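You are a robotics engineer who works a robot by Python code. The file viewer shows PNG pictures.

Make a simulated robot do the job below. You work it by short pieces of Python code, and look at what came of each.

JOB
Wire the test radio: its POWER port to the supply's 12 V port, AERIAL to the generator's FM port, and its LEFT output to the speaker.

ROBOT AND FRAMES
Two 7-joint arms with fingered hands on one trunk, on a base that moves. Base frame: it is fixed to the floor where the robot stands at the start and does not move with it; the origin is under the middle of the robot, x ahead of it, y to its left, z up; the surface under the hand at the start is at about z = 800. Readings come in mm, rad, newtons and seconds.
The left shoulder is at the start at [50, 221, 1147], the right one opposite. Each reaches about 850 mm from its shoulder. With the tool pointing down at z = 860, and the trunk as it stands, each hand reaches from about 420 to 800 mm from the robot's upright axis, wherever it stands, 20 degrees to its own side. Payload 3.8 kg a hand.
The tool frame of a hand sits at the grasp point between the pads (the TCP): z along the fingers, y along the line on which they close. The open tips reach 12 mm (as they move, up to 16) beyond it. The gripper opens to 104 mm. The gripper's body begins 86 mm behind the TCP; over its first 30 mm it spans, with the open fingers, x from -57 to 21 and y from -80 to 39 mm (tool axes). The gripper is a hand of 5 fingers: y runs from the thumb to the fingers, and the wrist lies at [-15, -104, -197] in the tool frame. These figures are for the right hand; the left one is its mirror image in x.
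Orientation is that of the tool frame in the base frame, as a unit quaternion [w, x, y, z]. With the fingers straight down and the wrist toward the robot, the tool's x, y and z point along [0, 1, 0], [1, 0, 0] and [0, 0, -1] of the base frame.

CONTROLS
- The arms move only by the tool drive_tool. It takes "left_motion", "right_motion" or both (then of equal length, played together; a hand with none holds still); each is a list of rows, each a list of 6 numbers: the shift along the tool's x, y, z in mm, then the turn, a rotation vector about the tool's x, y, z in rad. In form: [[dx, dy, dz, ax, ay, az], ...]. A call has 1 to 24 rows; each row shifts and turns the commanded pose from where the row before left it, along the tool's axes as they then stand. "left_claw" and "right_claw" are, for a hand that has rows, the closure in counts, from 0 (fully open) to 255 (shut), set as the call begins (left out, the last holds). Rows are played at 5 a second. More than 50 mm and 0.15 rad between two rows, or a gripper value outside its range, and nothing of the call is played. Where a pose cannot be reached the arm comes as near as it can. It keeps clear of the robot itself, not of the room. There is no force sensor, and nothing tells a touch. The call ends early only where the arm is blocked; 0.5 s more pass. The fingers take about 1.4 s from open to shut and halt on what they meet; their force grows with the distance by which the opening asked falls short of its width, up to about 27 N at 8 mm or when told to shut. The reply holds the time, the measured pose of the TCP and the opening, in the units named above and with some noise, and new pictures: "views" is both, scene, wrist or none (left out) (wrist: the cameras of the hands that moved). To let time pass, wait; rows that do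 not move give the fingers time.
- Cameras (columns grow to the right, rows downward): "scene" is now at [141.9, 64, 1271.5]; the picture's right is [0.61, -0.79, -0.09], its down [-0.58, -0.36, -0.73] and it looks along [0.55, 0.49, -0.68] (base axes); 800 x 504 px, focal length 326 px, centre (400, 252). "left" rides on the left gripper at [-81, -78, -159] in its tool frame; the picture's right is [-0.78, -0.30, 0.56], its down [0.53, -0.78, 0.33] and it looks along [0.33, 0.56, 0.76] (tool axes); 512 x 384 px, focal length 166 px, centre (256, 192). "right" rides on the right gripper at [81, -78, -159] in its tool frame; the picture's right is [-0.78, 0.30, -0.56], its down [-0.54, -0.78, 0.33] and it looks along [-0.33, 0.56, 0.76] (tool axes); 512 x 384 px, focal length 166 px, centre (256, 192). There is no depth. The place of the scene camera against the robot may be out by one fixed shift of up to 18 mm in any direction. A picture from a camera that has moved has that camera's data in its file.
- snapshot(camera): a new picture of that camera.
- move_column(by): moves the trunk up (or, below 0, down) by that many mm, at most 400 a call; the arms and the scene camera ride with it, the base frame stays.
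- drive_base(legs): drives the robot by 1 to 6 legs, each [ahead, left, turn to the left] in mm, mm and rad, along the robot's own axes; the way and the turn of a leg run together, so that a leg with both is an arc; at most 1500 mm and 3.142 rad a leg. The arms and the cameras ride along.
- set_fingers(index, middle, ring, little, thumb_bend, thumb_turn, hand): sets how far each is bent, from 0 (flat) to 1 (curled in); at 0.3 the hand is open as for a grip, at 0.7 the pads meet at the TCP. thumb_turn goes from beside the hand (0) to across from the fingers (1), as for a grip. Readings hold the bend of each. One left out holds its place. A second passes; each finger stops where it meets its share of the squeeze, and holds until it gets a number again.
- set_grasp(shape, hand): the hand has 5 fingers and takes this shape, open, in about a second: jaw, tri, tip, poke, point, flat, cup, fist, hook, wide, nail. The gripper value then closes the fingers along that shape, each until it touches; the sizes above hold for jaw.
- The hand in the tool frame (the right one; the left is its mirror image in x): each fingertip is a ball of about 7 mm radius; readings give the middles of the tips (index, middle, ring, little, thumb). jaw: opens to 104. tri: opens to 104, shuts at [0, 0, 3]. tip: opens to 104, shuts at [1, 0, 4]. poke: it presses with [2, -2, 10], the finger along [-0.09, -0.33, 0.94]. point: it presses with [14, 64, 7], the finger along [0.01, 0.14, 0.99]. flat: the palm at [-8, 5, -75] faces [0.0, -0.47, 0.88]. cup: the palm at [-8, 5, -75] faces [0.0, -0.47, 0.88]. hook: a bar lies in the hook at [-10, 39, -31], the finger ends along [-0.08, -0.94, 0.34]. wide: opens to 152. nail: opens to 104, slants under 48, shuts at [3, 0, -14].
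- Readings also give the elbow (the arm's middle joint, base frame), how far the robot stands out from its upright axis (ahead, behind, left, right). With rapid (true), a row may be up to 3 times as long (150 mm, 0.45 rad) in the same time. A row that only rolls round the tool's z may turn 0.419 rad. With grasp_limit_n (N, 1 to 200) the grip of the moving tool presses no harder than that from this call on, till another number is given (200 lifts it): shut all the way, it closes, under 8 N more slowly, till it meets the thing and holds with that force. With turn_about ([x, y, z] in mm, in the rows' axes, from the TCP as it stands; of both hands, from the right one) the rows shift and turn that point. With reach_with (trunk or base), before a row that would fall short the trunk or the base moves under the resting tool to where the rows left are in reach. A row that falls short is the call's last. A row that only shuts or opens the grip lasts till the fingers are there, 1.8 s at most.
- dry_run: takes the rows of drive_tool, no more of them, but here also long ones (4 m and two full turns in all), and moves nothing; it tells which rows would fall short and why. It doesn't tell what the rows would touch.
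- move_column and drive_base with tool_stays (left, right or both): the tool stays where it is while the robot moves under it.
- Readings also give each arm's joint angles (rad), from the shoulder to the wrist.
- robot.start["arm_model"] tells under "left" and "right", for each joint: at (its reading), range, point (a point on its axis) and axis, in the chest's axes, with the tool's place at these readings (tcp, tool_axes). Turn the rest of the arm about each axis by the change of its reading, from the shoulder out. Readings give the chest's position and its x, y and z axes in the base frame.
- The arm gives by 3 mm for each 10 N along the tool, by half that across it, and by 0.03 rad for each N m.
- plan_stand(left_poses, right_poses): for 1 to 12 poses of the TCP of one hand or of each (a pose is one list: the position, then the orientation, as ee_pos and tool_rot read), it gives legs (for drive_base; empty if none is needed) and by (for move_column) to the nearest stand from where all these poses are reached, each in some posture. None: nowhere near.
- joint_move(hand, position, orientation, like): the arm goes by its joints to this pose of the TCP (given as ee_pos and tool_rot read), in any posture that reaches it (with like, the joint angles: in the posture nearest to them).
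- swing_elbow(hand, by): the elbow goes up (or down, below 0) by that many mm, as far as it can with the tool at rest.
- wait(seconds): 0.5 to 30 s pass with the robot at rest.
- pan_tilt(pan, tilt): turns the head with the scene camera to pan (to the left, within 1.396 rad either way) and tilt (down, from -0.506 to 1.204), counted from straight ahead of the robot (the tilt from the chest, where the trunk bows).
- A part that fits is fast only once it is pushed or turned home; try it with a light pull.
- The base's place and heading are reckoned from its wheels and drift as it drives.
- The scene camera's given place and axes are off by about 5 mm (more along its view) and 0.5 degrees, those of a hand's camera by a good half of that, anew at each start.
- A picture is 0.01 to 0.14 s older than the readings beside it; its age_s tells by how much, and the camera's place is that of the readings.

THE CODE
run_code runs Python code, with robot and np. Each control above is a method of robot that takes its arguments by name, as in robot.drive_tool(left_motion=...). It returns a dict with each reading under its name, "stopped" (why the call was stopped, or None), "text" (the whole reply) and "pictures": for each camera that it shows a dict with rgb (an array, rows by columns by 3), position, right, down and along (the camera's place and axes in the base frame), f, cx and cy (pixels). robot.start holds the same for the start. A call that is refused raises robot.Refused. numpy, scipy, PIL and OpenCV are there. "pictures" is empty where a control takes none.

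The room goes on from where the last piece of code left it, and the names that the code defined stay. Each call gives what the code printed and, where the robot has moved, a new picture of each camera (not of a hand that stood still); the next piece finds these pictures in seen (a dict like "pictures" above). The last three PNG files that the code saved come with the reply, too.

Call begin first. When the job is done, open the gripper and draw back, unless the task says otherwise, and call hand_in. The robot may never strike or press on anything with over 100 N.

Request:
begin()

```text
The code runs in /workdir/runs/start0.
clock: 0.0
left_ee_pos: [369.3, 467.6, 1062.4]
left_tool_rot: [0.0, 0.707, 0.707, 0.001]
left_opening: 103.8
left_shape: jaw
left_bend: [0.3, 0.3, 0.3, 0.3, 0.3, 0.97]
left_fingertips: [[-5.9, 57.8, 2.4], [11.1, 58.4, 4.8], [27.5, 60.6, -0.3], [43.5, 56.8, -19.0], [0.4, -59.3, 2.1]]
left_joint angles: [0.14, 0.949, 0.848, 2.117, 1.192, -1.894, 0.052]
left_elbow: [70.7, 471.0, 993.3]
right_ee_pos: [429.7, 43.1, 1124.6]
right_tool_rot: [-0.001, 0.706, 0.708, 0.0]
right_opening: 103.7
right_shape: jaw
right_bend: [0.3, 0.3, 0.3, 0.3, 0.3, 0.97]
right_fingertips: [[6.0, 58.0, 2.8], [-10.1, 59.4, 3.7], [-27.9, 59.1, 0.2], [-42.9, 56.5, -19.3], [-0.4, -59.3, 1.9]]
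right_joint angles: [1.906, 0.304, -1.22, 1.901, -1.93, 1.888, -1.681]
right_elbow: [330.1, -280.5, 1212.0]
trunk travel left (down, up): [-225.0, 231.0]
robot x, y, heading: [-3.7, 1.1, -0.001]
stands out: [505.0, 317.0, 535.0, 342.0]
chest position: [11.5, -0.7, 1151.7]
chest axes: [[0.99, 0.0, -0.141], [0.0, 1.0, -0.0001], [0.141, 0.0001, 0.99]]
head pan, tilt: [0.658, 0.639]
at 0 s; pictures: scene, right, left
```

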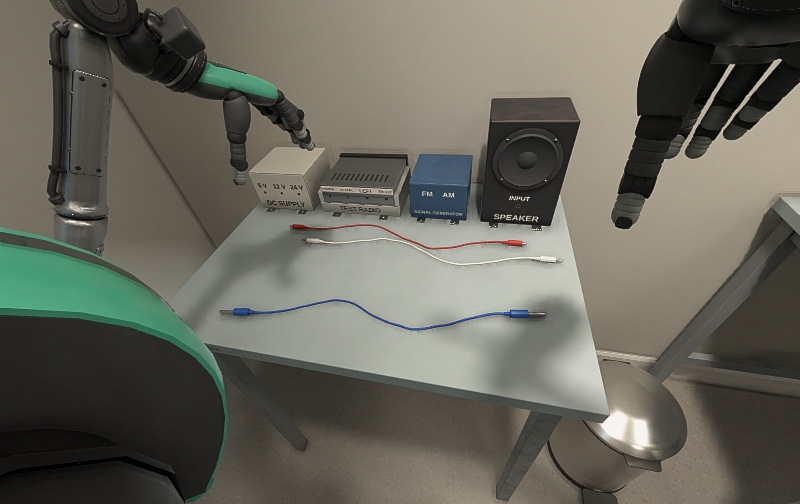

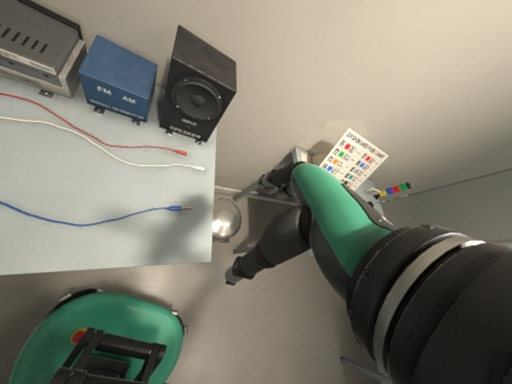

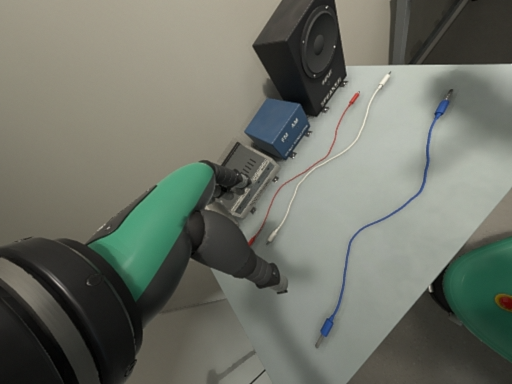

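```python
import numpy as np, cv2, os, json
from PIL import Image
print(robot.start.keys())
print(robot.start['arm_model'])
for k,p in robot.start['pictures'].items():
    print(k,{a:(b if a!='rgb' else b.shape) for a,b in p.items()})
def crop(p,x0,y0,x1,y1,s,name):
    im=Image.fromarray(p['rgb']).crop((x0,y0,x1,y1)).resize((int((x1-x0)*s),int((y1-y0)*s)),Image.LANCZOS); im.save(name)
p=robot.start['pictures']['scene']
crop(p,240,90,590,280,4,'a.png')
crop(p,200,200,590,350,4,'b.png')
print(robot.start['text'])
```

```text
dict_keys(['stopped', 'text', 'clock', 'left_ee_pos', 'left_tool_rot', 'left_opening', 'left_shape', 'left_bend', 'left_fingertips', 'left_joint angles', 'left_elbow', 'right_ee_pos', 'right_tool_rot', 'right_opening', 'right_shape', 'right_bend', 'right_fingertips', 'right_joint angles', 'right_elbow', 'trunk travel left (down, up)', 'robot x, y, heading', 'stands out', 'chest position', 'chest axes', 'head pan, tilt', 'pictures', 'arm_model'])
{'left': {'at': [0.14032, 0.94911, 0.84823, 2.11761, 1.19223, -1.89368, 0.05253], 'range': [[-1.15192, 2.96706], [-0.40143, 2.56563], [-2.56563, 2.56563], [0.03491, 2.51327], [-2.86234, 2.86234], [-2.00713, 2.00713], [-3.00197, 3.00197]], 'point': [[39.7, 151.9, 0.2], [39.7, 221.0, 0.3], [46.9, 292.2, -50.3], [80.4, 471.3, -147.5], [137.8, 493.3, -57.5], [236.8, 482.3, 142.1], [275.7, 482.2, 103.3]], 'axis': [[0.0, -1.0, -0.0001], [0.9901, 0.0, 0.1401], [-0.0816, -0.813, 0.5765], [0.8181, -0.385, -0.4272], [-0.4439, 0.0496, -0.8947], [-0.0375, -0.9986, -0.0368], [-0.7082, 0.0005, 0.706]], 'slides': [False, False, False, False, False, False, False], 'tcp': [367.9, 467.2, -38.5], 'tool_axes': [[0.0004, 1.0, -0.0004], [0.99, -0.0003, 0.1408], [0.1408, -0.0005, -0.99]]}, 'right': {'at': [1.9052, 0.30421, -1.21964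, 1.90084, -1.92999, 1.88757, -1.68023], 'range': [[-1.15192, 2.96706], [-0.40143, 2.56563], [-2.56563, 2.56563], [0.03491, 2.51327], [-2.86234, 2.86234], [-2.00713, 2.00713], [-3.00197, 3.00197]], 'point': [[39.7, -152.2, 0.2], [39.7, -221.2, 0.2], [118.7, -247.5, 27.6], [307.4, -282.2, 104.0], [318.6, -182.9, 147.6], [285.7, 27.8, 213.0], [324.6, 27.8, 174.2]], 'axis': [[0.0, -1.0, -0.0001], [0.3284, 0.0001, -0.9446], [0.9012, -0.2996, 0.3132], [-0.4056, -0.3284, 0.853], [-0.1476, 0.9445, 0.2934], [-0.7019, 0.1089, -0.7039], [0.7081, 0.0001, -0.7061]], 'slides': [False, False, False, False, False, False, False], 'tcp': [416.8, 42.8, 32.4], 'tool_axes': [[-0.0003, 1.0, -0.0002], [0.9901, 0.0003, 0.1406], [0.1406, -0.0001, -0.9901]]}}
scene {'position': array([ 141.9,   64. , 1271.5]), 'right': array([ 0.6052, -0.7914, -0.0861]), 'down': array([-0.5802, -0.3644, -0.7284]), 'along': array([ 0.5451,  0.4908, -0.6797]), 'f': 325.9, 'cx': 400.0, 'cy': 252.0, 'age_s': 0.099, 'rgb': (504, 800, 3)}
right {'position': array([ 347.8,  123.6, 1284. ]), 'right': array([ 0.2957, -0.7758,  0.5574]), 'down': array([-0.7777, -0.5343, -0.3312]), 'along': array([ 0.5548, -0.3355, -0.7613]), 'f': 166.0, 'cx': 256.0, 'cy': 192.0, 'age_s': 0.113, 'rgb': (384, 512, 3)}
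left {'position': array([ 291. ,  387.5, 1221.8]), 'right': array([-0.2964, -0.7766, -0.556 ]), 'down': array([-0.7765,  0.5348, -0.3331]), 'along': array([ 0.556 ,  0.333 , -0.7615]), 'f': 166.0, 'cx': 256.0, 'cy': 192.0, 'age_s': 0.107, 'rgb': (384, 512, 3)}
clock: 0.0
left_ee_pos: [369.3, 467.6, 1062.4]
left_tool_rot: [0.0, 0.707, 0.707, 0.001]
left_opening: 103.8
left_shape: jaw
left_bend: [0.3, 0.3, 0.3, 0.3, 0.3, 0.97]
left_fingertips: [[-5.9, 57.8, 2.4], [11.1, 58.4, 4.8], [27.5, 60.6, -0.3], [43.5, 56.8, -19.0], [0.4, -59.3, 2.1]]
left_joint angles: [0.14, 0.949, 0.848, 2.117, 1.192, -1.894, 0.052]
left_elbow: [70.7, 471.0, 993.3]
right_ee_pos: [429.7, 43.1, 1124.6]
right_tool_rot: [-0.001, 0.706, 0.708, 0.0]
right_opening: 103.7
right_shape: jaw
right_bend: [0.3, 0.3, 0.3, 0.3, 0.3, 0.97]
right_fingertips: [[6.0, 58.0, 2.8], [-10.1, 59.4, 3.7], [-27.9, 59.1, 0.2], [-42.9, 56.5, -19.3], [-0.4, -59.3, 1.9]]
right_joint angles: [1.906, 0.304, -1.22, 1.901, -1.93, 1.888, -1.681]
right_elbow: [330.1, -280.5, 1212.0]
trunk travel left (down, up): [-225.0, 231.0]
robot x, y, heading: [-3.7, 1.1, -0.001]
stands out: [505.0, 317.0, 535.0, 342.0]
chest position: [11.5, -0.7, 1151.7]
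chest axes: [[0.99, 0.0, -0.141], [0.0, 1.0, -0.0001], [0.141, 0.0001, 0.99]]
head pan, tilt: [0.658, 0.639]
at 0 s; pictures: a.png, b.png
```

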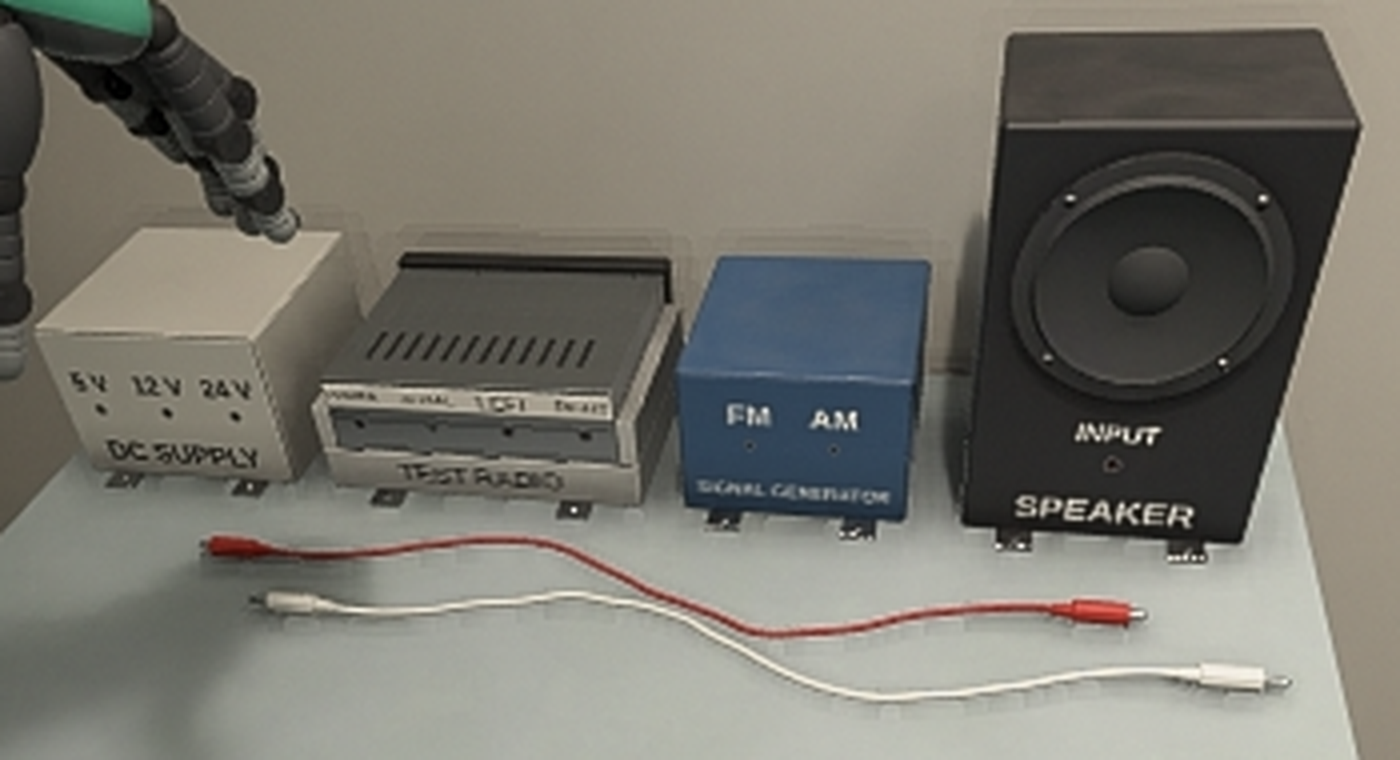

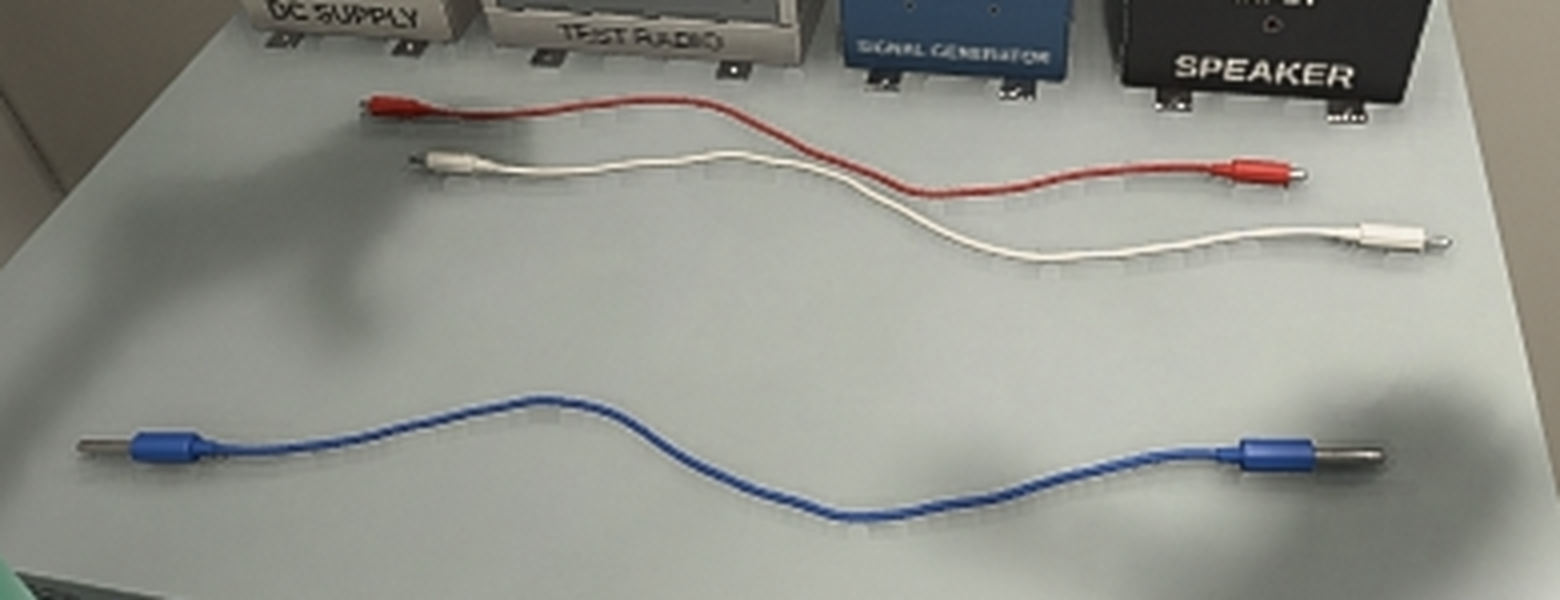

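```python
from scipy.spatial.transform import Rotation as Rot
def ray(p,u,v):
    d=p['along']+p['right']*(u-p['cx'])/p['f']+p['down']*(v-p['cy'])/p['f']
    return d/np.linalg.norm(d)
def onz(p,u,v,z=800):
    d=ray(p,u,v); return p['position']+d*(z-p['position'][2])/d[2]
def proj(p,X):
    d=np.array(X,float)-p['position']; z=d@p['along']
    return np.array([p['cx']+p['f']*(d@p['right'])/z,p['cy']+p['f']*(d@p['down'])/z])
np.set_printoptions(precision=1,suppress=True,linewidth=150)
p=robot.start['pictures']['scene']
for n,(u,v) in dict(blueL_tip=(220,312),blueL_b0=(233,312),blueL_b1=(250,312),blueR_b1=(510,314),blueR_b0=(528,314),blueR_tip=(546,314),redL_tip=(290,226.5),redL_b1=(304,227),redR_b1=(508,243),redR_tip=(527,243.5),whL_tip=(302.5,240),whL_b1=(319,240.5),whR_b1=(540,259),whR_tip=(563,260.5)).items():
    print(n,onz(p,u,v,805))
for n,(u,v) in dict(sup_bl=(263,207),sup_br=(313,210),rad_bl=(324,211),rad_br=(400,216),gen_bl=(411,217),gen_br=(466,220),sp_bl=(481,221),sp_br=(550,225),tab_fr=(608,415),tab_fl=(205,343),tab_r=(562,200)).items():
    print(n,onz(p,u,v,800))
```

```text
blueL_tip [205.2 588.1 805. ]
blueL_b0 [219.6 566.6 805. ]
blueL_b1 [238.1 538.8 805. ]
blueR_b1 [493.7 149.  805. ]
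blueR_b0 [510.  124.6 805. ]
blueR_tip [526.2 100.4 805. ]
redL_tip [445.4 682.  805. ]
redL_b1 [462.5 650.1 805. ]
redR_b1 [658.3 225.8 805. ]
redR_tip [676.8 192.9 805. ]
whL_tip [428.6 615.2 805. ]
whL_b1 [448.1 580.5 805. ]
whR_b1 [646.8 155.1 805. ]
whR_tip [665.6 117.8 805. ]
sup_bl [463.9 822.8 800. ]
sup_br [525.8 691.5 800. ]
rad_bl [537.8 662.7 800. ]
rad_br [621.2 481.8 800. ]
gen_bl [631.7 456.6 800. ]
gen_br [688.  340.1 800. ]
sp_bl [702.1 309.3 800. ]
sp_br [765.6 176.1 800. ]
tab_fr [417.  -20.3 800. ]
tab_fl [153.8 553.1 800. ]
tab_r [871.8 185.  800. ]
at 0 s; pictures: none, as the robot has not moved
```

```python
def save(p,name,s=1):
    im=Image.fromarray(p['rgb'])
    if s!=1: im=im.resize((int(im.width*s),int(im.height*s)),Image.LANCZOS)
    im.save(name)
r=robot.pan_tilt(pan=0.9,tilt=1.0); save(r['pictures']['scene'],'a.png'); P1=r['pictures']['scene']
r=robot.pan_tilt(pan=-0.5,tilt=0.6); save(r['pictures']['scene'],'b.png'); P2=r['pictures']['scene']
r=robot.pan_tilt(pan=0.5,tilt=0.6); P3=r['pictures']['scene']
print(r['text'])
```

```text
clock: 4.8
left_ee_pos: [369.2, 467.6, 1062.4]
left_tool_rot: [0.0, 0.707, 0.707, 0.001]
left_opening: 103.8
left_shape: jaw
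left_bend: [0.3, 0.3, 0.3, 0.3, 0.3, 0.97]
left_fingertips: [[-5.9, 57.8, 2.4], [11.1, 58.4, 4.8], [27.5, 60.6, -0.3], [43.5, 56.8, -19.0], [0.4, -59.3, 2.1]]
left_joint angles: [0.14, 0.949, 0.848, 2.117, 1.192, -1.894, 0.052]
left_elbow: [70.7, 471.0, 993.3]
right_ee_pos: [429.7, 43.1, 1124.6]
right_tool_rot: [-0.001, 0.706, 0.708, 0.0]
right_opening: 103.7
right_shape: jaw
right_bend: [0.3, 0.3, 0.3, 0.3, 0.3, 0.97]
right_fingertips: [[6.0, 58.0, 2.8], [-10.1, 59.4, 3.7], [-27.9, 59.1, 0.2], [-42.9, 56.5, -19.3], [-0.4, -59.3, 1.9]]
right_joint angles: [1.906, 0.304, -1.22, 1.901, -1.93, 1.888, -1.681]
right_elbow: [330.1, -280.5, 1212.0]
trunk travel left (down, up): [-225.0, 231.0]
robot x, y, heading: [-3.7, 1.1, -0.001]
stands out: [505.0, 317.0, 535.0, 342.0]
chest position: [11.5, -0.7, 1151.7]
chest axes: [[0.99, 0.0, -0.141], [0.0, 1.0, -0.0001], [0.141, 0.0001, 0.99]]
head pan, tilt: [0.497, 0.599]
at 5 s; pictures: scene, a.png, b.png
```

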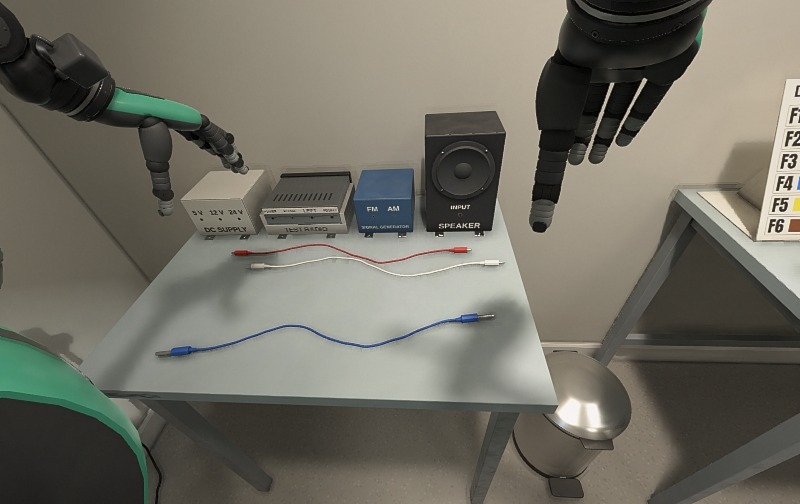

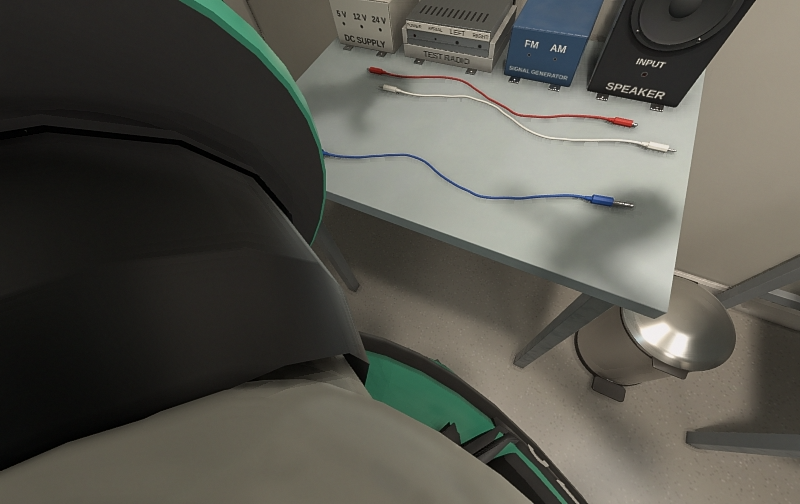

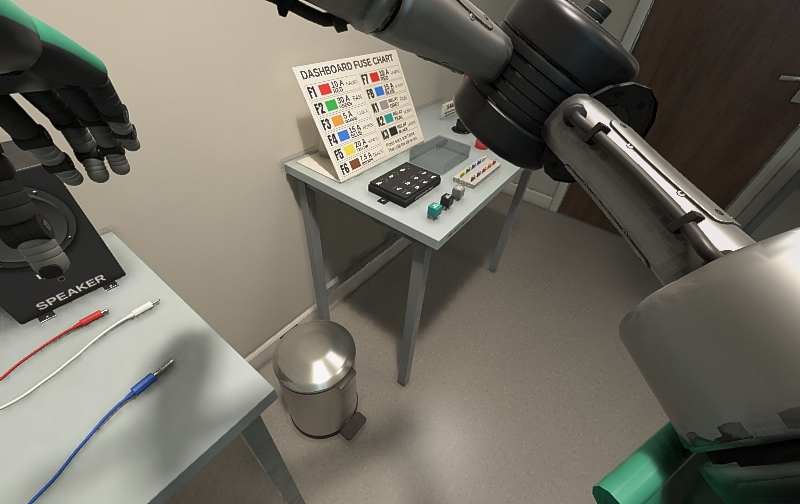

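```python
TH=0.436
U=np.array([np.cos(TH),np.sin(TH),0]); V=np.array([-np.sin(TH),np.cos(TH),0]); W=np.array([0,0,1.])
def T(X): return np.array([X@U,X@V,X[2]])
for n,(u,v,z) in dict(tab_fr=(557,404,800),tab_fl=(84,390,800),legL=(262,491,0),legR=(476,503,0),wallfloor=(150,450,0),wf2=(650,360,0),bin=(566,497,0)).items():
    print(n,T(onz(P3,u,v,z)))
r=robot.pan_tilt(pan=1.39,tilt=0.35); save(r['pictures']['scene'],'a.png'); P4=r['pictures']['scene']
r=robot.pan_tilt(pan=0.0,tilt=1.2); save(r['pictures']['scene'],'b.png'); P5=r['pictures']['scene']
r=robot.pan_tilt(pan=0.8,tilt=0.6); P6=r['pictures']['scene']
```

```text
tab_fr [ 371.3 -194.8  800. ]
tab_fl [373.3 531.5 800. ]
legL [414.  540.6   0. ]
legR [ 412.5 -156.6    0. ]
wallfloor [ 518.6 1010.5    0. ]
wf2 [ 916.2 -912.     0. ]
bin [ 439.8 -435.1    0. ]
at 10 s; pictures: scene, a.png, b.png
```

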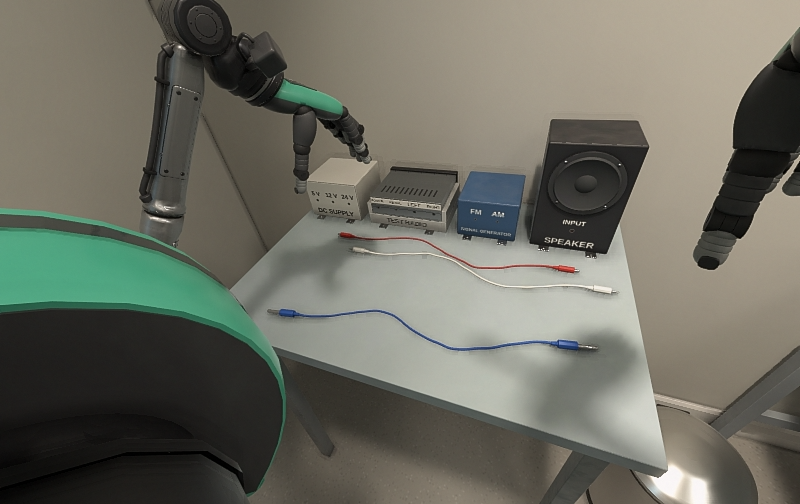

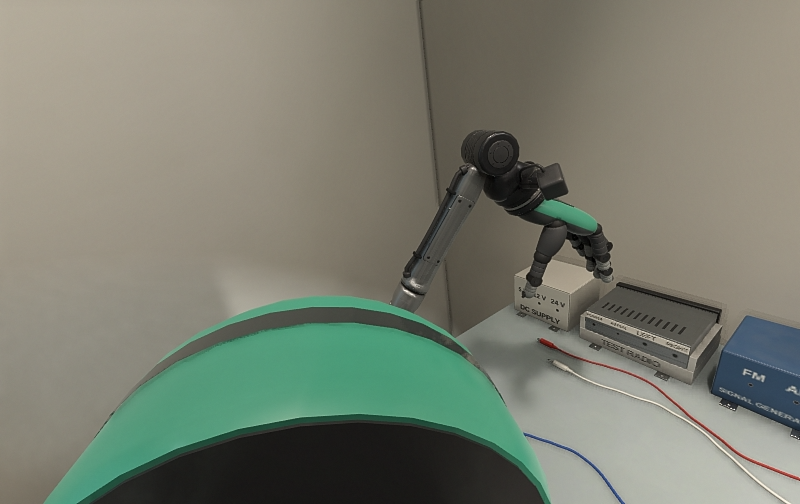

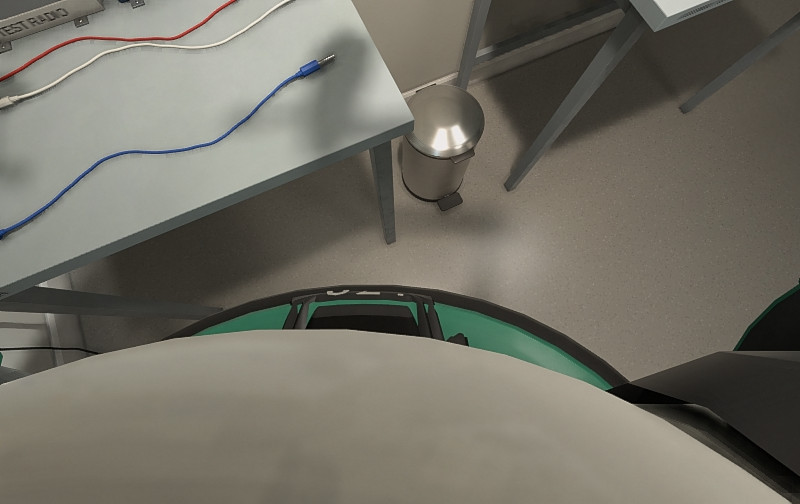

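```python
robot.pan_tilt(pan=0.0,tilt=0.55)
r=robot.drive_base(legs=[[0,0,0.436],[40,190,0]])
print(r['text'])
```

```text
clock: 14.7
left_ee_pos: [95.8, 768.6, 1060.3]
left_tool_rot: [0.0, 0.538, 0.843, -0.001]
left_opening: 103.8
left_shape: jaw
left_bend: [0.3, 0.3, 0.3, 0.3, 0.3, 0.97]
left_fingertips: [[-5.9, 57.8, 2.4], [11.1, 58.4, 4.8], [27.5, 60.6, -0.3], [43.5, 56.8, -19.0], [0.4, -59.3, 2.1]]
left_joint angles: [0.14, 0.948, 0.848, 2.119, 1.192, -1.894, 0.052]
left_elbow: [-177.2, 644.9, 993.3]
right_ee_pos: [328.0, 407.8, 1125.0]
right_tool_rot: [0.0, 0.538, 0.843, -0.001]
right_opening: 103.7
right_shape: jaw
right_bend: [0.3, 0.3, 0.3, 0.3, 0.3, 0.97]
right_fingertips: [[6.0, 58.0, 2.8], [-10.1, 59.4, 3.7], [-27.9, 59.1, 0.2], [-42.9, 56.5, -19.3], [-0.4, -59.3, 1.9]]
right_joint angles: [1.904, 0.304, -1.22, 1.901, -1.93, 1.887, -1.681]
right_elbow: [376.1, 69.3, 1210.3]
trunk travel left (down, up): [-225.0, 231.0]
robot x, y, heading: [-45.0, 186.2, 0.434]
stands out: [505.0, 365.0, 536.0, 358.0]
chest position: [-33.0, 194.0, 1152.7]
chest axes: [[0.8985, 0.4156, -0.1414], [-0.42, 0.9075, -0.0015], [0.1277, 0.0607, 0.99]]
head pan, tilt: [0.002, 0.55]
at 15 s; pictures: scene, right, left
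```

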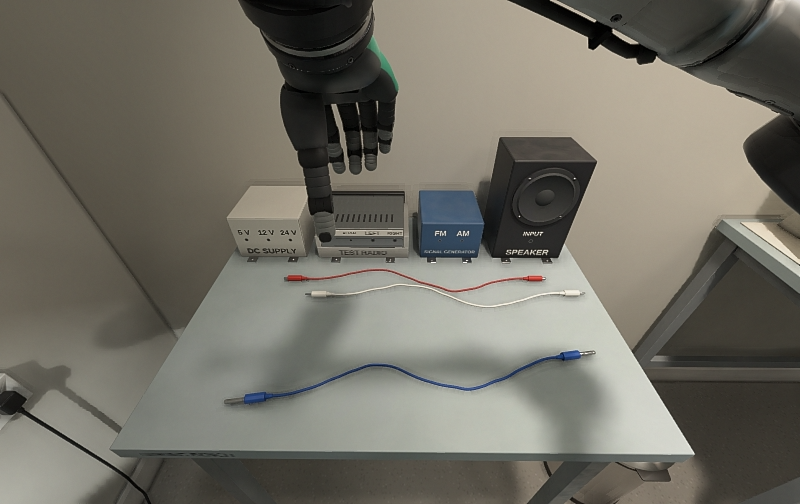

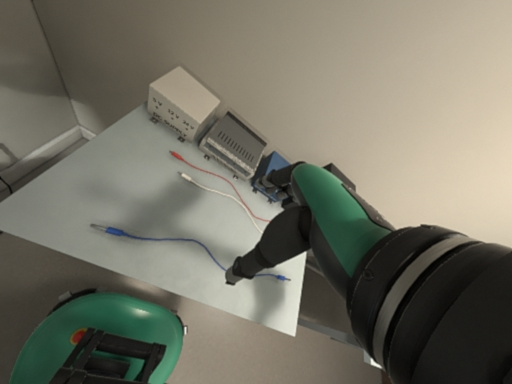

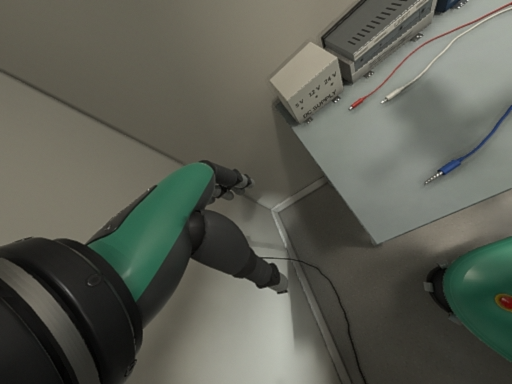

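```python
A=np.stack([U,V,W],axis=1)  # table->base
def B(x): return A@np.array(x,float)
def q2R(q): return Rot.from_quat([q[1],q[2],q[3],q[0]]).as_matrix()
def R2q(R):
    q=Rot.from_matrix(R).as_quat(); return [float(q[3]),float(q[0]),float(q[1]),float(q[2])]
LAST=r
def pose(h,r=None):
    r=r or LAST
    return A.T@np.array(r[h+'_ee_pos']), A.T@q2R(r[h+'_tool_rot'])
def cam(p):
    q=dict(p)
    for k in ('position','right','down','along'): q[k]=A.T@np.array(p[k])
    return q
for sh in ('tip','nail'):
    r=robot.set_grasp(shape=sh,hand='right'); print(sh,r['right_opening'],r['right_bend'],r['right_fingertips'])
    for c in (130,180,210,230,255):
        r=robot.drive_tool(right_motion=[[0]*6],right_claw=c,views='none'); print(c,r['right_opening'],r['right_bend'],r['right_fingertips'])
    s=robot.snapshot(camera='right'); save(s['pictures']['right'],sh+'_r.png',2)
s=robot.snapshot(camera='scene'); crop(s['pictures']['scene'],200,0,500,300,3,'s.png')
LAST=r
print(r['text'])
```

```text
tip 103.5 [0.31, 0.92, 0.94, 0.93, 0.3, 0.97] [[0.9, 57.1, 2.5], [-9.5, -4.0, -45.6], [-23.7, -7.1, -52.8], [-37.1, -9.4, -57.2], [-0.4, -59.3, 1.9]]
130 50.8 [0.5, 0.93, 0.95, 0.96, 0.5, 1.0] [[1.0, 32.0, 2.5], [-8.3, -4.0, -46.5], [-25.1, -7.4, -55.1], [-36.4, -8.1, -62.2], [-0.5, -33.6, 3.4]]
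180 29.0 [0.6, 0.93, 0.95, 0.96, 0.59, 1.0] [[-0.2, 19.2, 2.3], [-8.3, -4.0, -46.5], [-25.2, -7.0, -55.3], [-35.1, -7.5, -62.2], [-0.5, -20.4, 1.9]]
210 19.1 [0.62, 0.93, 0.95, 0.96, 0.63, 1.0] [[0.2, 15.9, 3.4], [-8.0, -4.4, -46.7], [-25.2, -7.0, -55.3], [-36.4, -8.1, -62.3], [-0.2, -17.0, 2.9]]
230 9.7 [0.7, 0.94, 0.96, 0.97, 0.66, 1.0] [[0.8, 7.5, 3.1], [-8.7, -4.3, -48.4], [-25.2, -7.0, -55.3], [-35.5, -8.4, -62.6], [0.2, -9.3, 0.7]]
255 0.2 [0.7, 0.94, 0.96, 0.97, 0.7, 1.0] [[2.2, 4.8, 4.9], [-8.7, -4.3, -48.4], [-25.2, -7.0, -55.3], [-36.7, -7.5, -62.5], [0.1, -4.8, 2.1]]
nail 94.0 [0.33, 0.93, 0.96, 0.97, 0.35, 0.98] [[0.5, 54.4, 3.6], [-9.6, -3.8, -47.2], [-25.2, -7.0, -55.3], [-35.7, -7.7, -62.3], [0.2, -52.0, 2.8]]
130 50.8 [0.57, 0.93, 0.95, 0.96, 0.38, 1.0] [[0.0, 31.9, -12.2], [-9.6, -3.8, -47.2], [-25.4, -7.7, -54.2], [-35.7, -7.7, -62.3], [0.0, -32.7, -12.5]]
180 30.2 [0.71, 0.93, 0.95, 0.96, 0.5, 1.0] [[1.9, 21.7, -14.7], [-9.0, -4.3, -48.5], [-24.6, -6.8, -55.9], [-35.7, -7.7, -62.3], [2.0, -23.4, -14.5]]
210 19.1 [0.73, 0.93, 0.95, 0.96, 0.5, 1.0] [[3.0, 16.0, -14.3], [-8.6, -4.7, -47.2], [-24.6, -6.8, -55.9], [-36.9, -7.4, -62.5], [1.5, -17.7, -16.5]]
230 9.5 [0.74, 0.93, 0.95, 0.96, 0.5, 1.0] [[4.2, 11.7, -13.2], [-8.6, -4.7, -47.2], [-24.6, -6.8, -55.9], [-35.6, -7.9, -60.6], [3.5, -13.0, -15.1]]
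255 0.0 [0.77, 0.93, 0.96, 0.97, 0.5, 1.0] [[5.2, 3.3, -13.8], [-9.4, -4.5, -48.1], [-24.6, -6.8, -55.9], [-35.6, -7.9, -60.6], [3.2, -6.7, -15.2]]
clock: 29.0
left_ee_pos: [95.8, 767.5, 1062.5]
left_tool_rot: [0.0, 0.538, 0.843, 0.0]
left_opening: 103.8
left_shape: jaw
left_bend: [0.3, 0.3, 0.3, 0.3, 0.3, 0.97]
left_fingertips: [[-5.9, 57.8, 2.4], [11.1, 58.4, 4.8], [27.5, 60.6, -0.3], [43.5, 56.8, -19.0], [0.4, -59.3, 2.1]]
left_joint angles: [0.14, 0.948, 0.848, 2.119, 1.192, -1.894, 0.052]
left_elbow: [-178.4, 643.7, 996.1]
right_ee_pos: [327.6, 405.0, 1124.7]
right_tool_rot: [-0.001, 0.539, 0.842, -0.001]
right_opening: 0.0
right_shape: nail
right_bend: [0.77, 0.93, 0.96, 0.97, 0.5, 1.0]
right_fingertips: [[5.2, 3.3, -13.8], [-9.4, -4.5, -48.1], [-24.6, -6.8, -55.9], [-35.6, -7.9, -60.6], [3.2, -6.7, -15.2]]
right_joint angles: [1.906, 0.304, -1.22, 1.901, -1.93, 1.887, -1.681]
right_elbow: [376.1, 69.3, 1210.3]
right joints allow a turn about the tool's z of: [1.745, -1.222]
trunk travel left (down, up): [-225.0, 231.0]
robot x, y, heading: [-44.9, 185.8, 0.434]
stands out: [478.0, 365.0, 534.0, 358.0]
chest position: [-33.6, 191.4, 1151.5]
chest axes: [[0.8985, 0.4157, -0.141], [-0.4199, 0.9076, -0.0001], [0.1279, 0.0593, 0.99]]
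head pan, tilt: [0.002, 0.55]
at 29 s; pictures: scene, right, tip_r.png, nail_r.png, s.png
```

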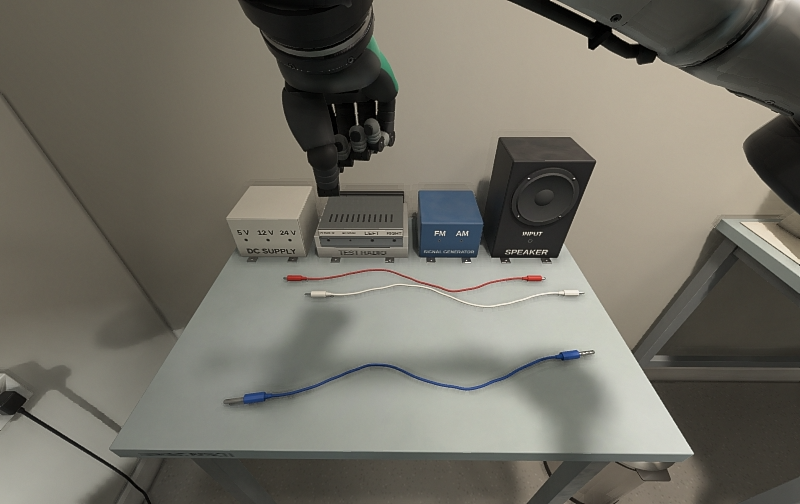

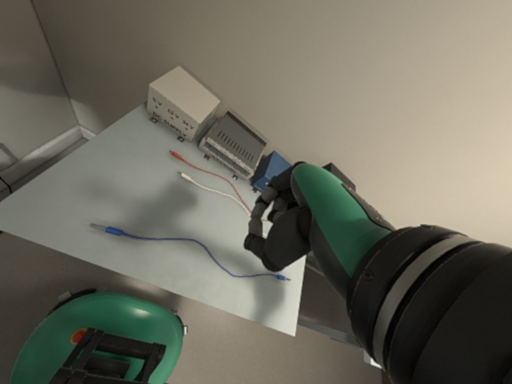

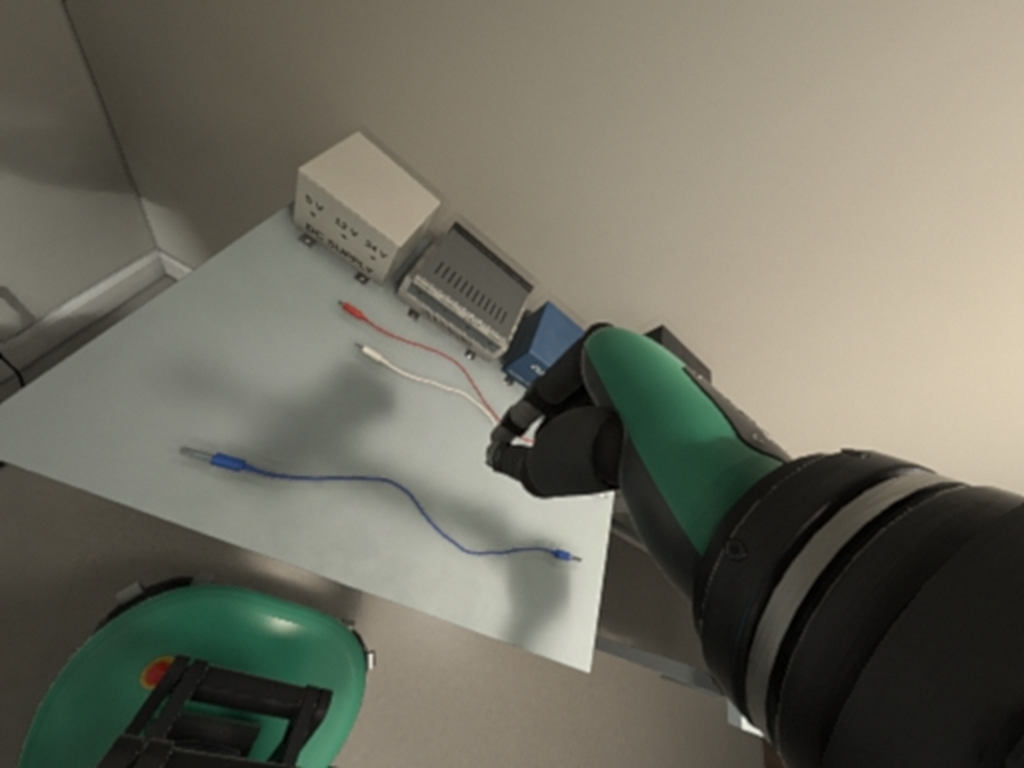

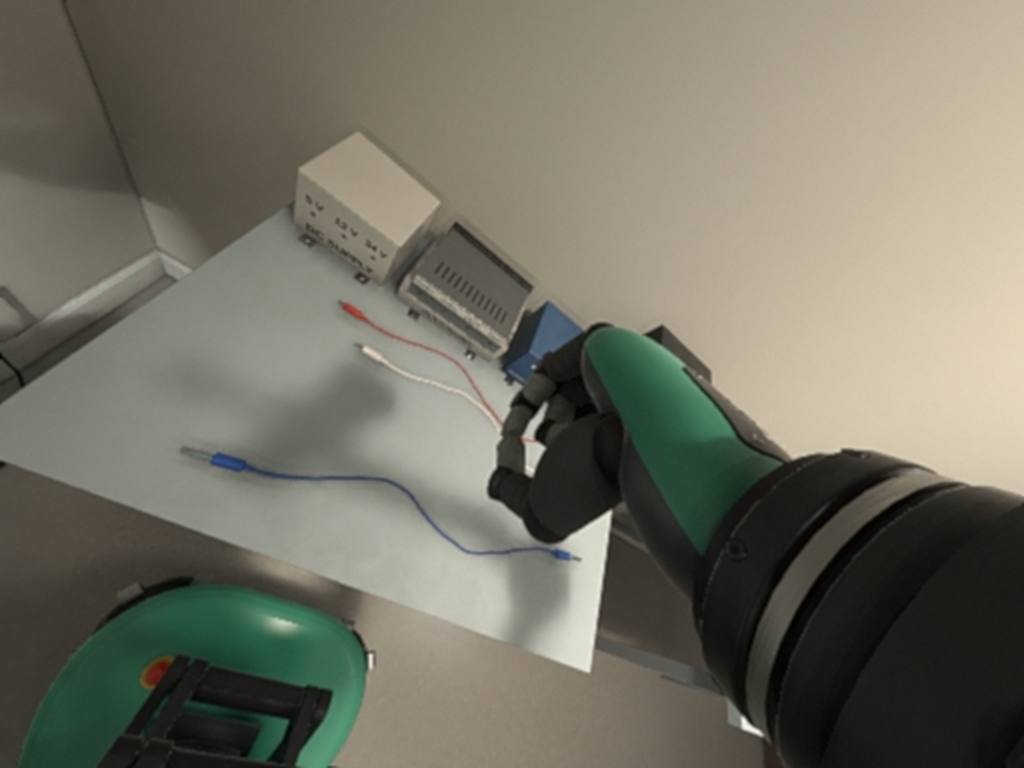

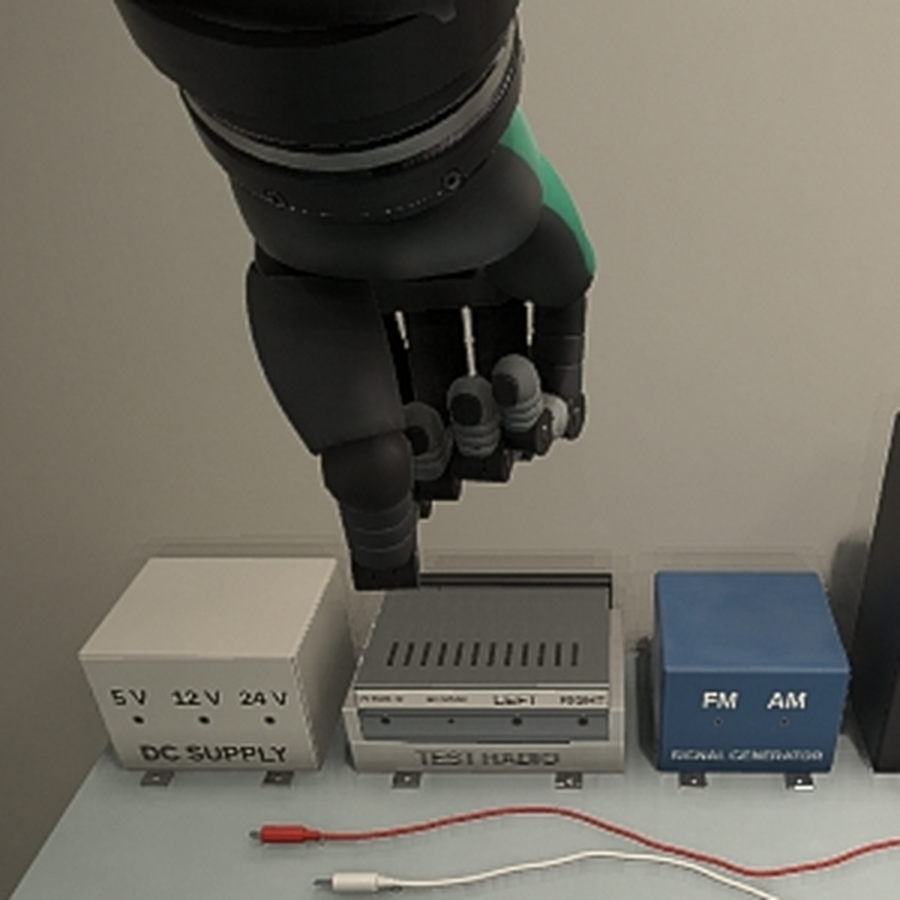

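```python
from scipy.optimize import least_squares
AM=robot.start['arm_model']
def rv(v): return Rot.from_rotvec(np.array(v,float)).as_matrix()
def fk_chest(h,q):
    m=AM[h]; R=np.eye(3); t=np.zeros(3); pts=[]
    for i in range(7):
        a=np.array(m['axis'][i]); a=a/np.linalg.norm(a); p=np.array(m['point'][i])
        pts.append(R@p+t)
        Ri=rv(a*(q[i]-m['at'][i])); ti=p-Ri@p
        t=R@ti+t; R=R@Ri
    R0=np.array(m['tool_axes']).T
    uu,_,vv=np.linalg.svd(R0); R0=uu@vv
    return R@np.array(m['tcp'])+t, R@R0, pts
def chest(r=None):
    r=r or LAST
    C=A.T@np.array(r['chest axes']).T; uu,_,vv=np.linalg.svd(C)
    return A.T@np.array(r['chest position']), uu@vv
def fk(h,q,ch=None):
    c,C=ch or chest(); p,R,pts=fk_chest(h,q)
    return C@p+c, C@R, [C@x+c for x in pts]
for h in ('left','right'):
    p,R,pts=fk(h,LAST[h+'_joint angles']); print(p,pose(h)[0],np.degrees(Rot.from_matrix(R.T@pose(h)[1]).magnitude()),pts[3],A.T@np.array(LAST[h+'_elbow']))
def ik(h,P,R,q0=None,ch=None,n=12,seed=0):
    rg=np.array(AM[h]['range']); lo,hi=rg[:,0]+0.03,rg[:,1]-0.03; mid=(lo+hi)/2; half=(hi-lo)/2
    rs=np.random.RandomState(seed); out=[]
    starts=[np.clip(q0,lo+1e-3,hi-1e-3)] if q0 is not None else [lo+(hi-lo)*rs.rand(7) for _ in range(n)]
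    for s in starts:
        def f(q):
            p,Rq,_=fk(h,q,ch)
            reg=(0.5*(q-s) if q0 is not None else 0)+np.zeros(7)
            return np.r_[p-P,300*Rot.from_matrix(R.T@Rq).as_rotvec(),1.5*((q-mid)/half)**3,reg]
        o=least_squares(f,s,bounds=(lo,hi),max_nfev=60)
        e=np.linalg.norm(o.fun[:6]); 
        mar=np.min(np.minimum(o.x-rg[:,0],rg[:,1]-o.x))
        out.append((e,mar,o.x,fk(h,o.x,ch)[2][3]))
    out=[o for o in out if o[0]<2] or sorted(out,key=lambda o:o[0])[:1]
    out.sort(key=lambda o:-o[1]); res=[]
    for o in out:
        if all(np.abs(o[2]-k[2]).max()>0.4 for k in res): res.append(o)
    return res
def grip_R(h,d,a,roll=0):
    # plug axis d (unit, table frame); tool leans by a toward the plug's tip; index side toward tip; roll about d
    d=np.array(d,float); d/=np.linalg.norm(d); up=W-d*(d@W); up/=np.linalg.norm(up)
    z=np.sin(a)*d-np.cos(a)*up; x=np.cos(a)*d+np.sin(a)*up
    if h=='left': x=-x
    R=np.stack([x,np.cross(z,x),z],axis=1)
    return rv(d*roll)@R
print(chest())
p=cam(seen['scene'])
def onu(p,u,v,uu):
    d=ray(p,u,v); return p['position']+d*(uu-p['position'][0])/d[0]
for n,(u,v) in dict(sup_bl=(240,256),sup_br=(306,256),rad_bl=(318,257),rad_br=(408,257),gen_bl=(420,257),gen_br=(477,257),sp_bl=(492,257),sp_br=(557,257)).items(): print(n,onz(p,u,v,800))
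for n,(u,v) in dict(v5=(246,239.7),v12=(268,239.7),v24=(289.7,240),pw=(328.3,240),ae=(350.3,240.3),le=(372,240.3),ri=(394,240.3),fm=(439.3,240.3),am=(461.3,240.3),sp=(530.5,241.5),sptop=(515,161),suptop=(260,218.5),radtop=(360,229)).items(): print(n,onu(p,u,v,768))
```

```text
[ 410.3  653.6 1061.1] [ 411.   655.2 1062.5] 0.16411014730879045 [110.4 658.6 993.8] [110.1 658.8 996.1]
[ 467.6  229.5 1125. ] [ 468.   228.8 1124.7] 0.25783151928566467 [ 368.6  -95.3 1211.4] [ 370.2  -96.  1210.3]
(array([  50.4,  187.7, 1151.5]), array([[ 1. ,  0. ,  0.1],
       [-0. ,  1. , -0. ],
       [-0.1, -0. ,  1. ]]))
sup_bl [770.4 549.4 800. ]
sup_br [770.3 400.1 800. ]
rad_bl [766.8 372.3 800. ]
rad_br [766.6 169.5 800. ]
gen_bl [766.5 142.5 800. ]
gen_br [766.4  14.1 800. ]
sp_bl [766.4 -19.7 800. ]
sp_br [ 766.3 -166.1  800. ]
v5 [768.  520.4 848.3]
v12 [768.  472.9 848.2]
v24 [768.  426.2 847.4]
pw [768.  342.7 847.3]
ae [768.  295.2 846.4]
le [768.  248.2 846.4]
ri [768.  200.5 846.4]
fm [768.  102.4 846.3]
am [768.   54.8 846.3]
sp [768.  -96.  842.9]
sptop [ 768.   -20.8 1027.4]
suptop [768.  475.1 903.1]
radtop [768.  271.8 876.5]
at 29 s; pictures: none, as the robot has not moved
```

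```python
np.set_printoptions(precision=2,suppress=True,linewidth=170)
p=cam(seen['scene'])
for n,(u,v) in dict(blueL_tip=(224,402),blueL_b0=(244,399.5),blueL_b1=(266,397),blueR_b1=(562,355.5),blueR_b0=(580,354),blueR_tip=(595,352),redL_tip=(283,278),redL_b0=(287,278),redL_b1=(302,278),redR_b1=(527,278),redR_b0=(541,278),whL_tip=(304,294),whL_b0=(311,294),whL_b1=(327,294),whR_b1=(564,293),whR_b0=(579,293)).items():
    print(n,onz(p,u,v,806))
ch0=chest()
def chs(du=0,dv=0,dz=0): return (ch0[0]+np.array([du,dv,dz]),ch0[1])
a=np.radians(35)
for h,P,d,ch in [('right',(745,473,846),(1,0,0),chs(40,150,0)),('right',(745,473,846),(1,0,0),chs(40,300,0)),('right',(745,295,846),(1,0,0),chs(40,0,0)),('right',(745,102,846),(1,0,0),chs(40,0,0)),('right',(745,-96,846),(1,0,0),chs(40,0,0)),('left',(745,343,846),(1,0,0),chs(40,0,0)),('left',(745,473,846),(1,0,0),chs(40,0,0)),('left',(745,102,846),(1,0,0),chs(40,0,0)),('right',(690,410,810),(0,1,0),chs(40,0,0)),('left',(690,-80,810),(0,-1,0),chs(40,0,0))]:
    print(h,P,d,ch[0])
    for o in ik(h,np.array(P,float),grip_R(h,d,a),ch=ch,n=8): print('   ',round(o[0],1),round(o[1],2),o[2],o[3])
```

```text
blueL_tip [434.76 444.22 806.  ]
blueL_b0 [438.43 416.44 806.  ]
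blueL_b1 [442.14 385.37 806.  ]
blueR_b1 [511.08 -77.62 806.  ]
blueR_b0 [ 513.85 -108.29  806.  ]
blueR_tip [ 517.59 -134.69  806.  ]
redL_tip [693.01 429.47 806.  ]
redL_b0 [693.  421.2 806. ]
redL_b1 [692.97 390.19 806.  ]
redR_b1 [692.55 -74.87 806.  ]
redR_b0 [ 692.52 -103.8   806.  ]
whL_tip [648.1  375.91 806.  ]
whL_b0 [648.09 362.18 806.  ]
whL_b1 [648.06 330.8  806.  ]
whR_b1 [ 650.31 -134.96  806.  ]
whR_b0 [ 650.29 -164.46  806.  ]
right (745, 473, 846) (1, 0, 0) [  90.37  337.68 1151.5 ]
    67.1 0.03 [ 1.42 -0.37 -1.57  0.63  0.52 -1.61  2.8 ] [ 379.47  249.26 1069.78]
right (745, 473, 846) (1, 0, 0) [  90.37  487.68 1151.5 ]
    0.0 0.22 [ 1.58 -0.18 -1.94  0.75 -2.21  1.55 -0.29] [ 407.72  346.21 1099.54]
    0.0 0.2 [ 1.22 -0.2  -1.12  0.75  0.01 -1.7   2.57] [ 383.37  349.43 1025.23]
right (745, 295, 846) (1, 0, 0) [  90.37  187.68 1151.5 ]
    49.6 0.03 [ 1.42 -0.37 -1.57  0.59  0.52 -1.6   2.78] [ 379.52   99.26 1069.95]
right (745, 102, 846) (1, 0, 0) [  90.37  187.68 1151.5 ]
    0.0 0.46 [ 1.67  0.06 -2.01  1.06 -2.18  1.53 -0.21] [ 421.59  -26.02 1122.34]
    0.0 0.29 [ 0.97 -0.08 -0.74  1.06 -0.38 -1.71  2.32] [357.73   9.26 967.07]
right (745, -96, 846) (1, 0, 0) [  90.37  187.68 1151.5 ]
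    0.0 0.5 [ 0.7   0.12 -0.25  1.39 -0.52 -1.51  1.91] [308.55 -60.31 915.36]
    0.1 0.46 [ 1.67  0.62 -1.94  1.39 -2.4   1.4  -0.33] [ 381.62 -181.69 1124.25]
    0.0 0.4 [ 0.85  0.41 -0.66  1.39 -0.14 -1.6   2.19] [ 326.34 -134.4   953.49]
left (745, 343, 846) (1, 0, 0) [  90.37  187.68 1151.5 ]
    0.0 0.52 [ 1.72  0.28 -2.04  1.25 -2.22  1.48 -0.2 ] [ 418.61  461.83 1134.  ]
    0.0 0.35 [ 0.82 -0.01 -0.52  1.25 -0.53 -1.65  2.13] [334.19 390.15 935.86]
left (745, 473, 846) (1, 0, 0) [  90.37  187.68 1151.5 ]
    0.0 0.5 [ 0.7   0.12 -0.24  1.4  -0.53 -1.5   1.9 ] [308.45 435.25 914.45]
    0.0 0.48 [ 1.7   0.62 -1.98  1.4  -2.38  1.39 -0.32] [ 383.27  556.48 1130.51]
    0.0 0.4 [ 0.93  0.51 -0.81  1.4   0.   -1.61  2.29] [334.11 530.71 973.88]
left (745, 102, 846) (1, 0, 0) [  90.37  187.68 1151.5 ]
    35.2 0.03 [ 1.42 -0.37 -1.57  0.55 -2.62  1.6  -0.38] [ 380.02  274.28 1070.5 ]
right (690, 410, 810) (0, 1, 0) [  90.37  187.68 1151.5 ]
    0.0 0.29 [ 1.41 -0.11 -1.73  0.89 -2.32  0.55 -1.5 ] [ 402.02   27.94 1057.26]
    0.0 0.29 [ 1.23 -0.12 -1.39  0.89  0.64 -0.66  1.43] [ 386.32   28.44 1019.02]
left (690, -80, 810) (0, -1, 0) [  90.37  187.68 1151.5 ]
    0.0 0.08 [ 1.28 -0.33 -1.44  0.59  0.72 -0.58  1.39] [ 374.41  286.64 1038.15]
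    0.0 0.07 [ 1.39 -0.33 -1.72  0.59 -2.21  0.51 -1.64] [ 381.63  286.45 1056.48]
at 29 s; pictures: none, as the robot has not moved
```

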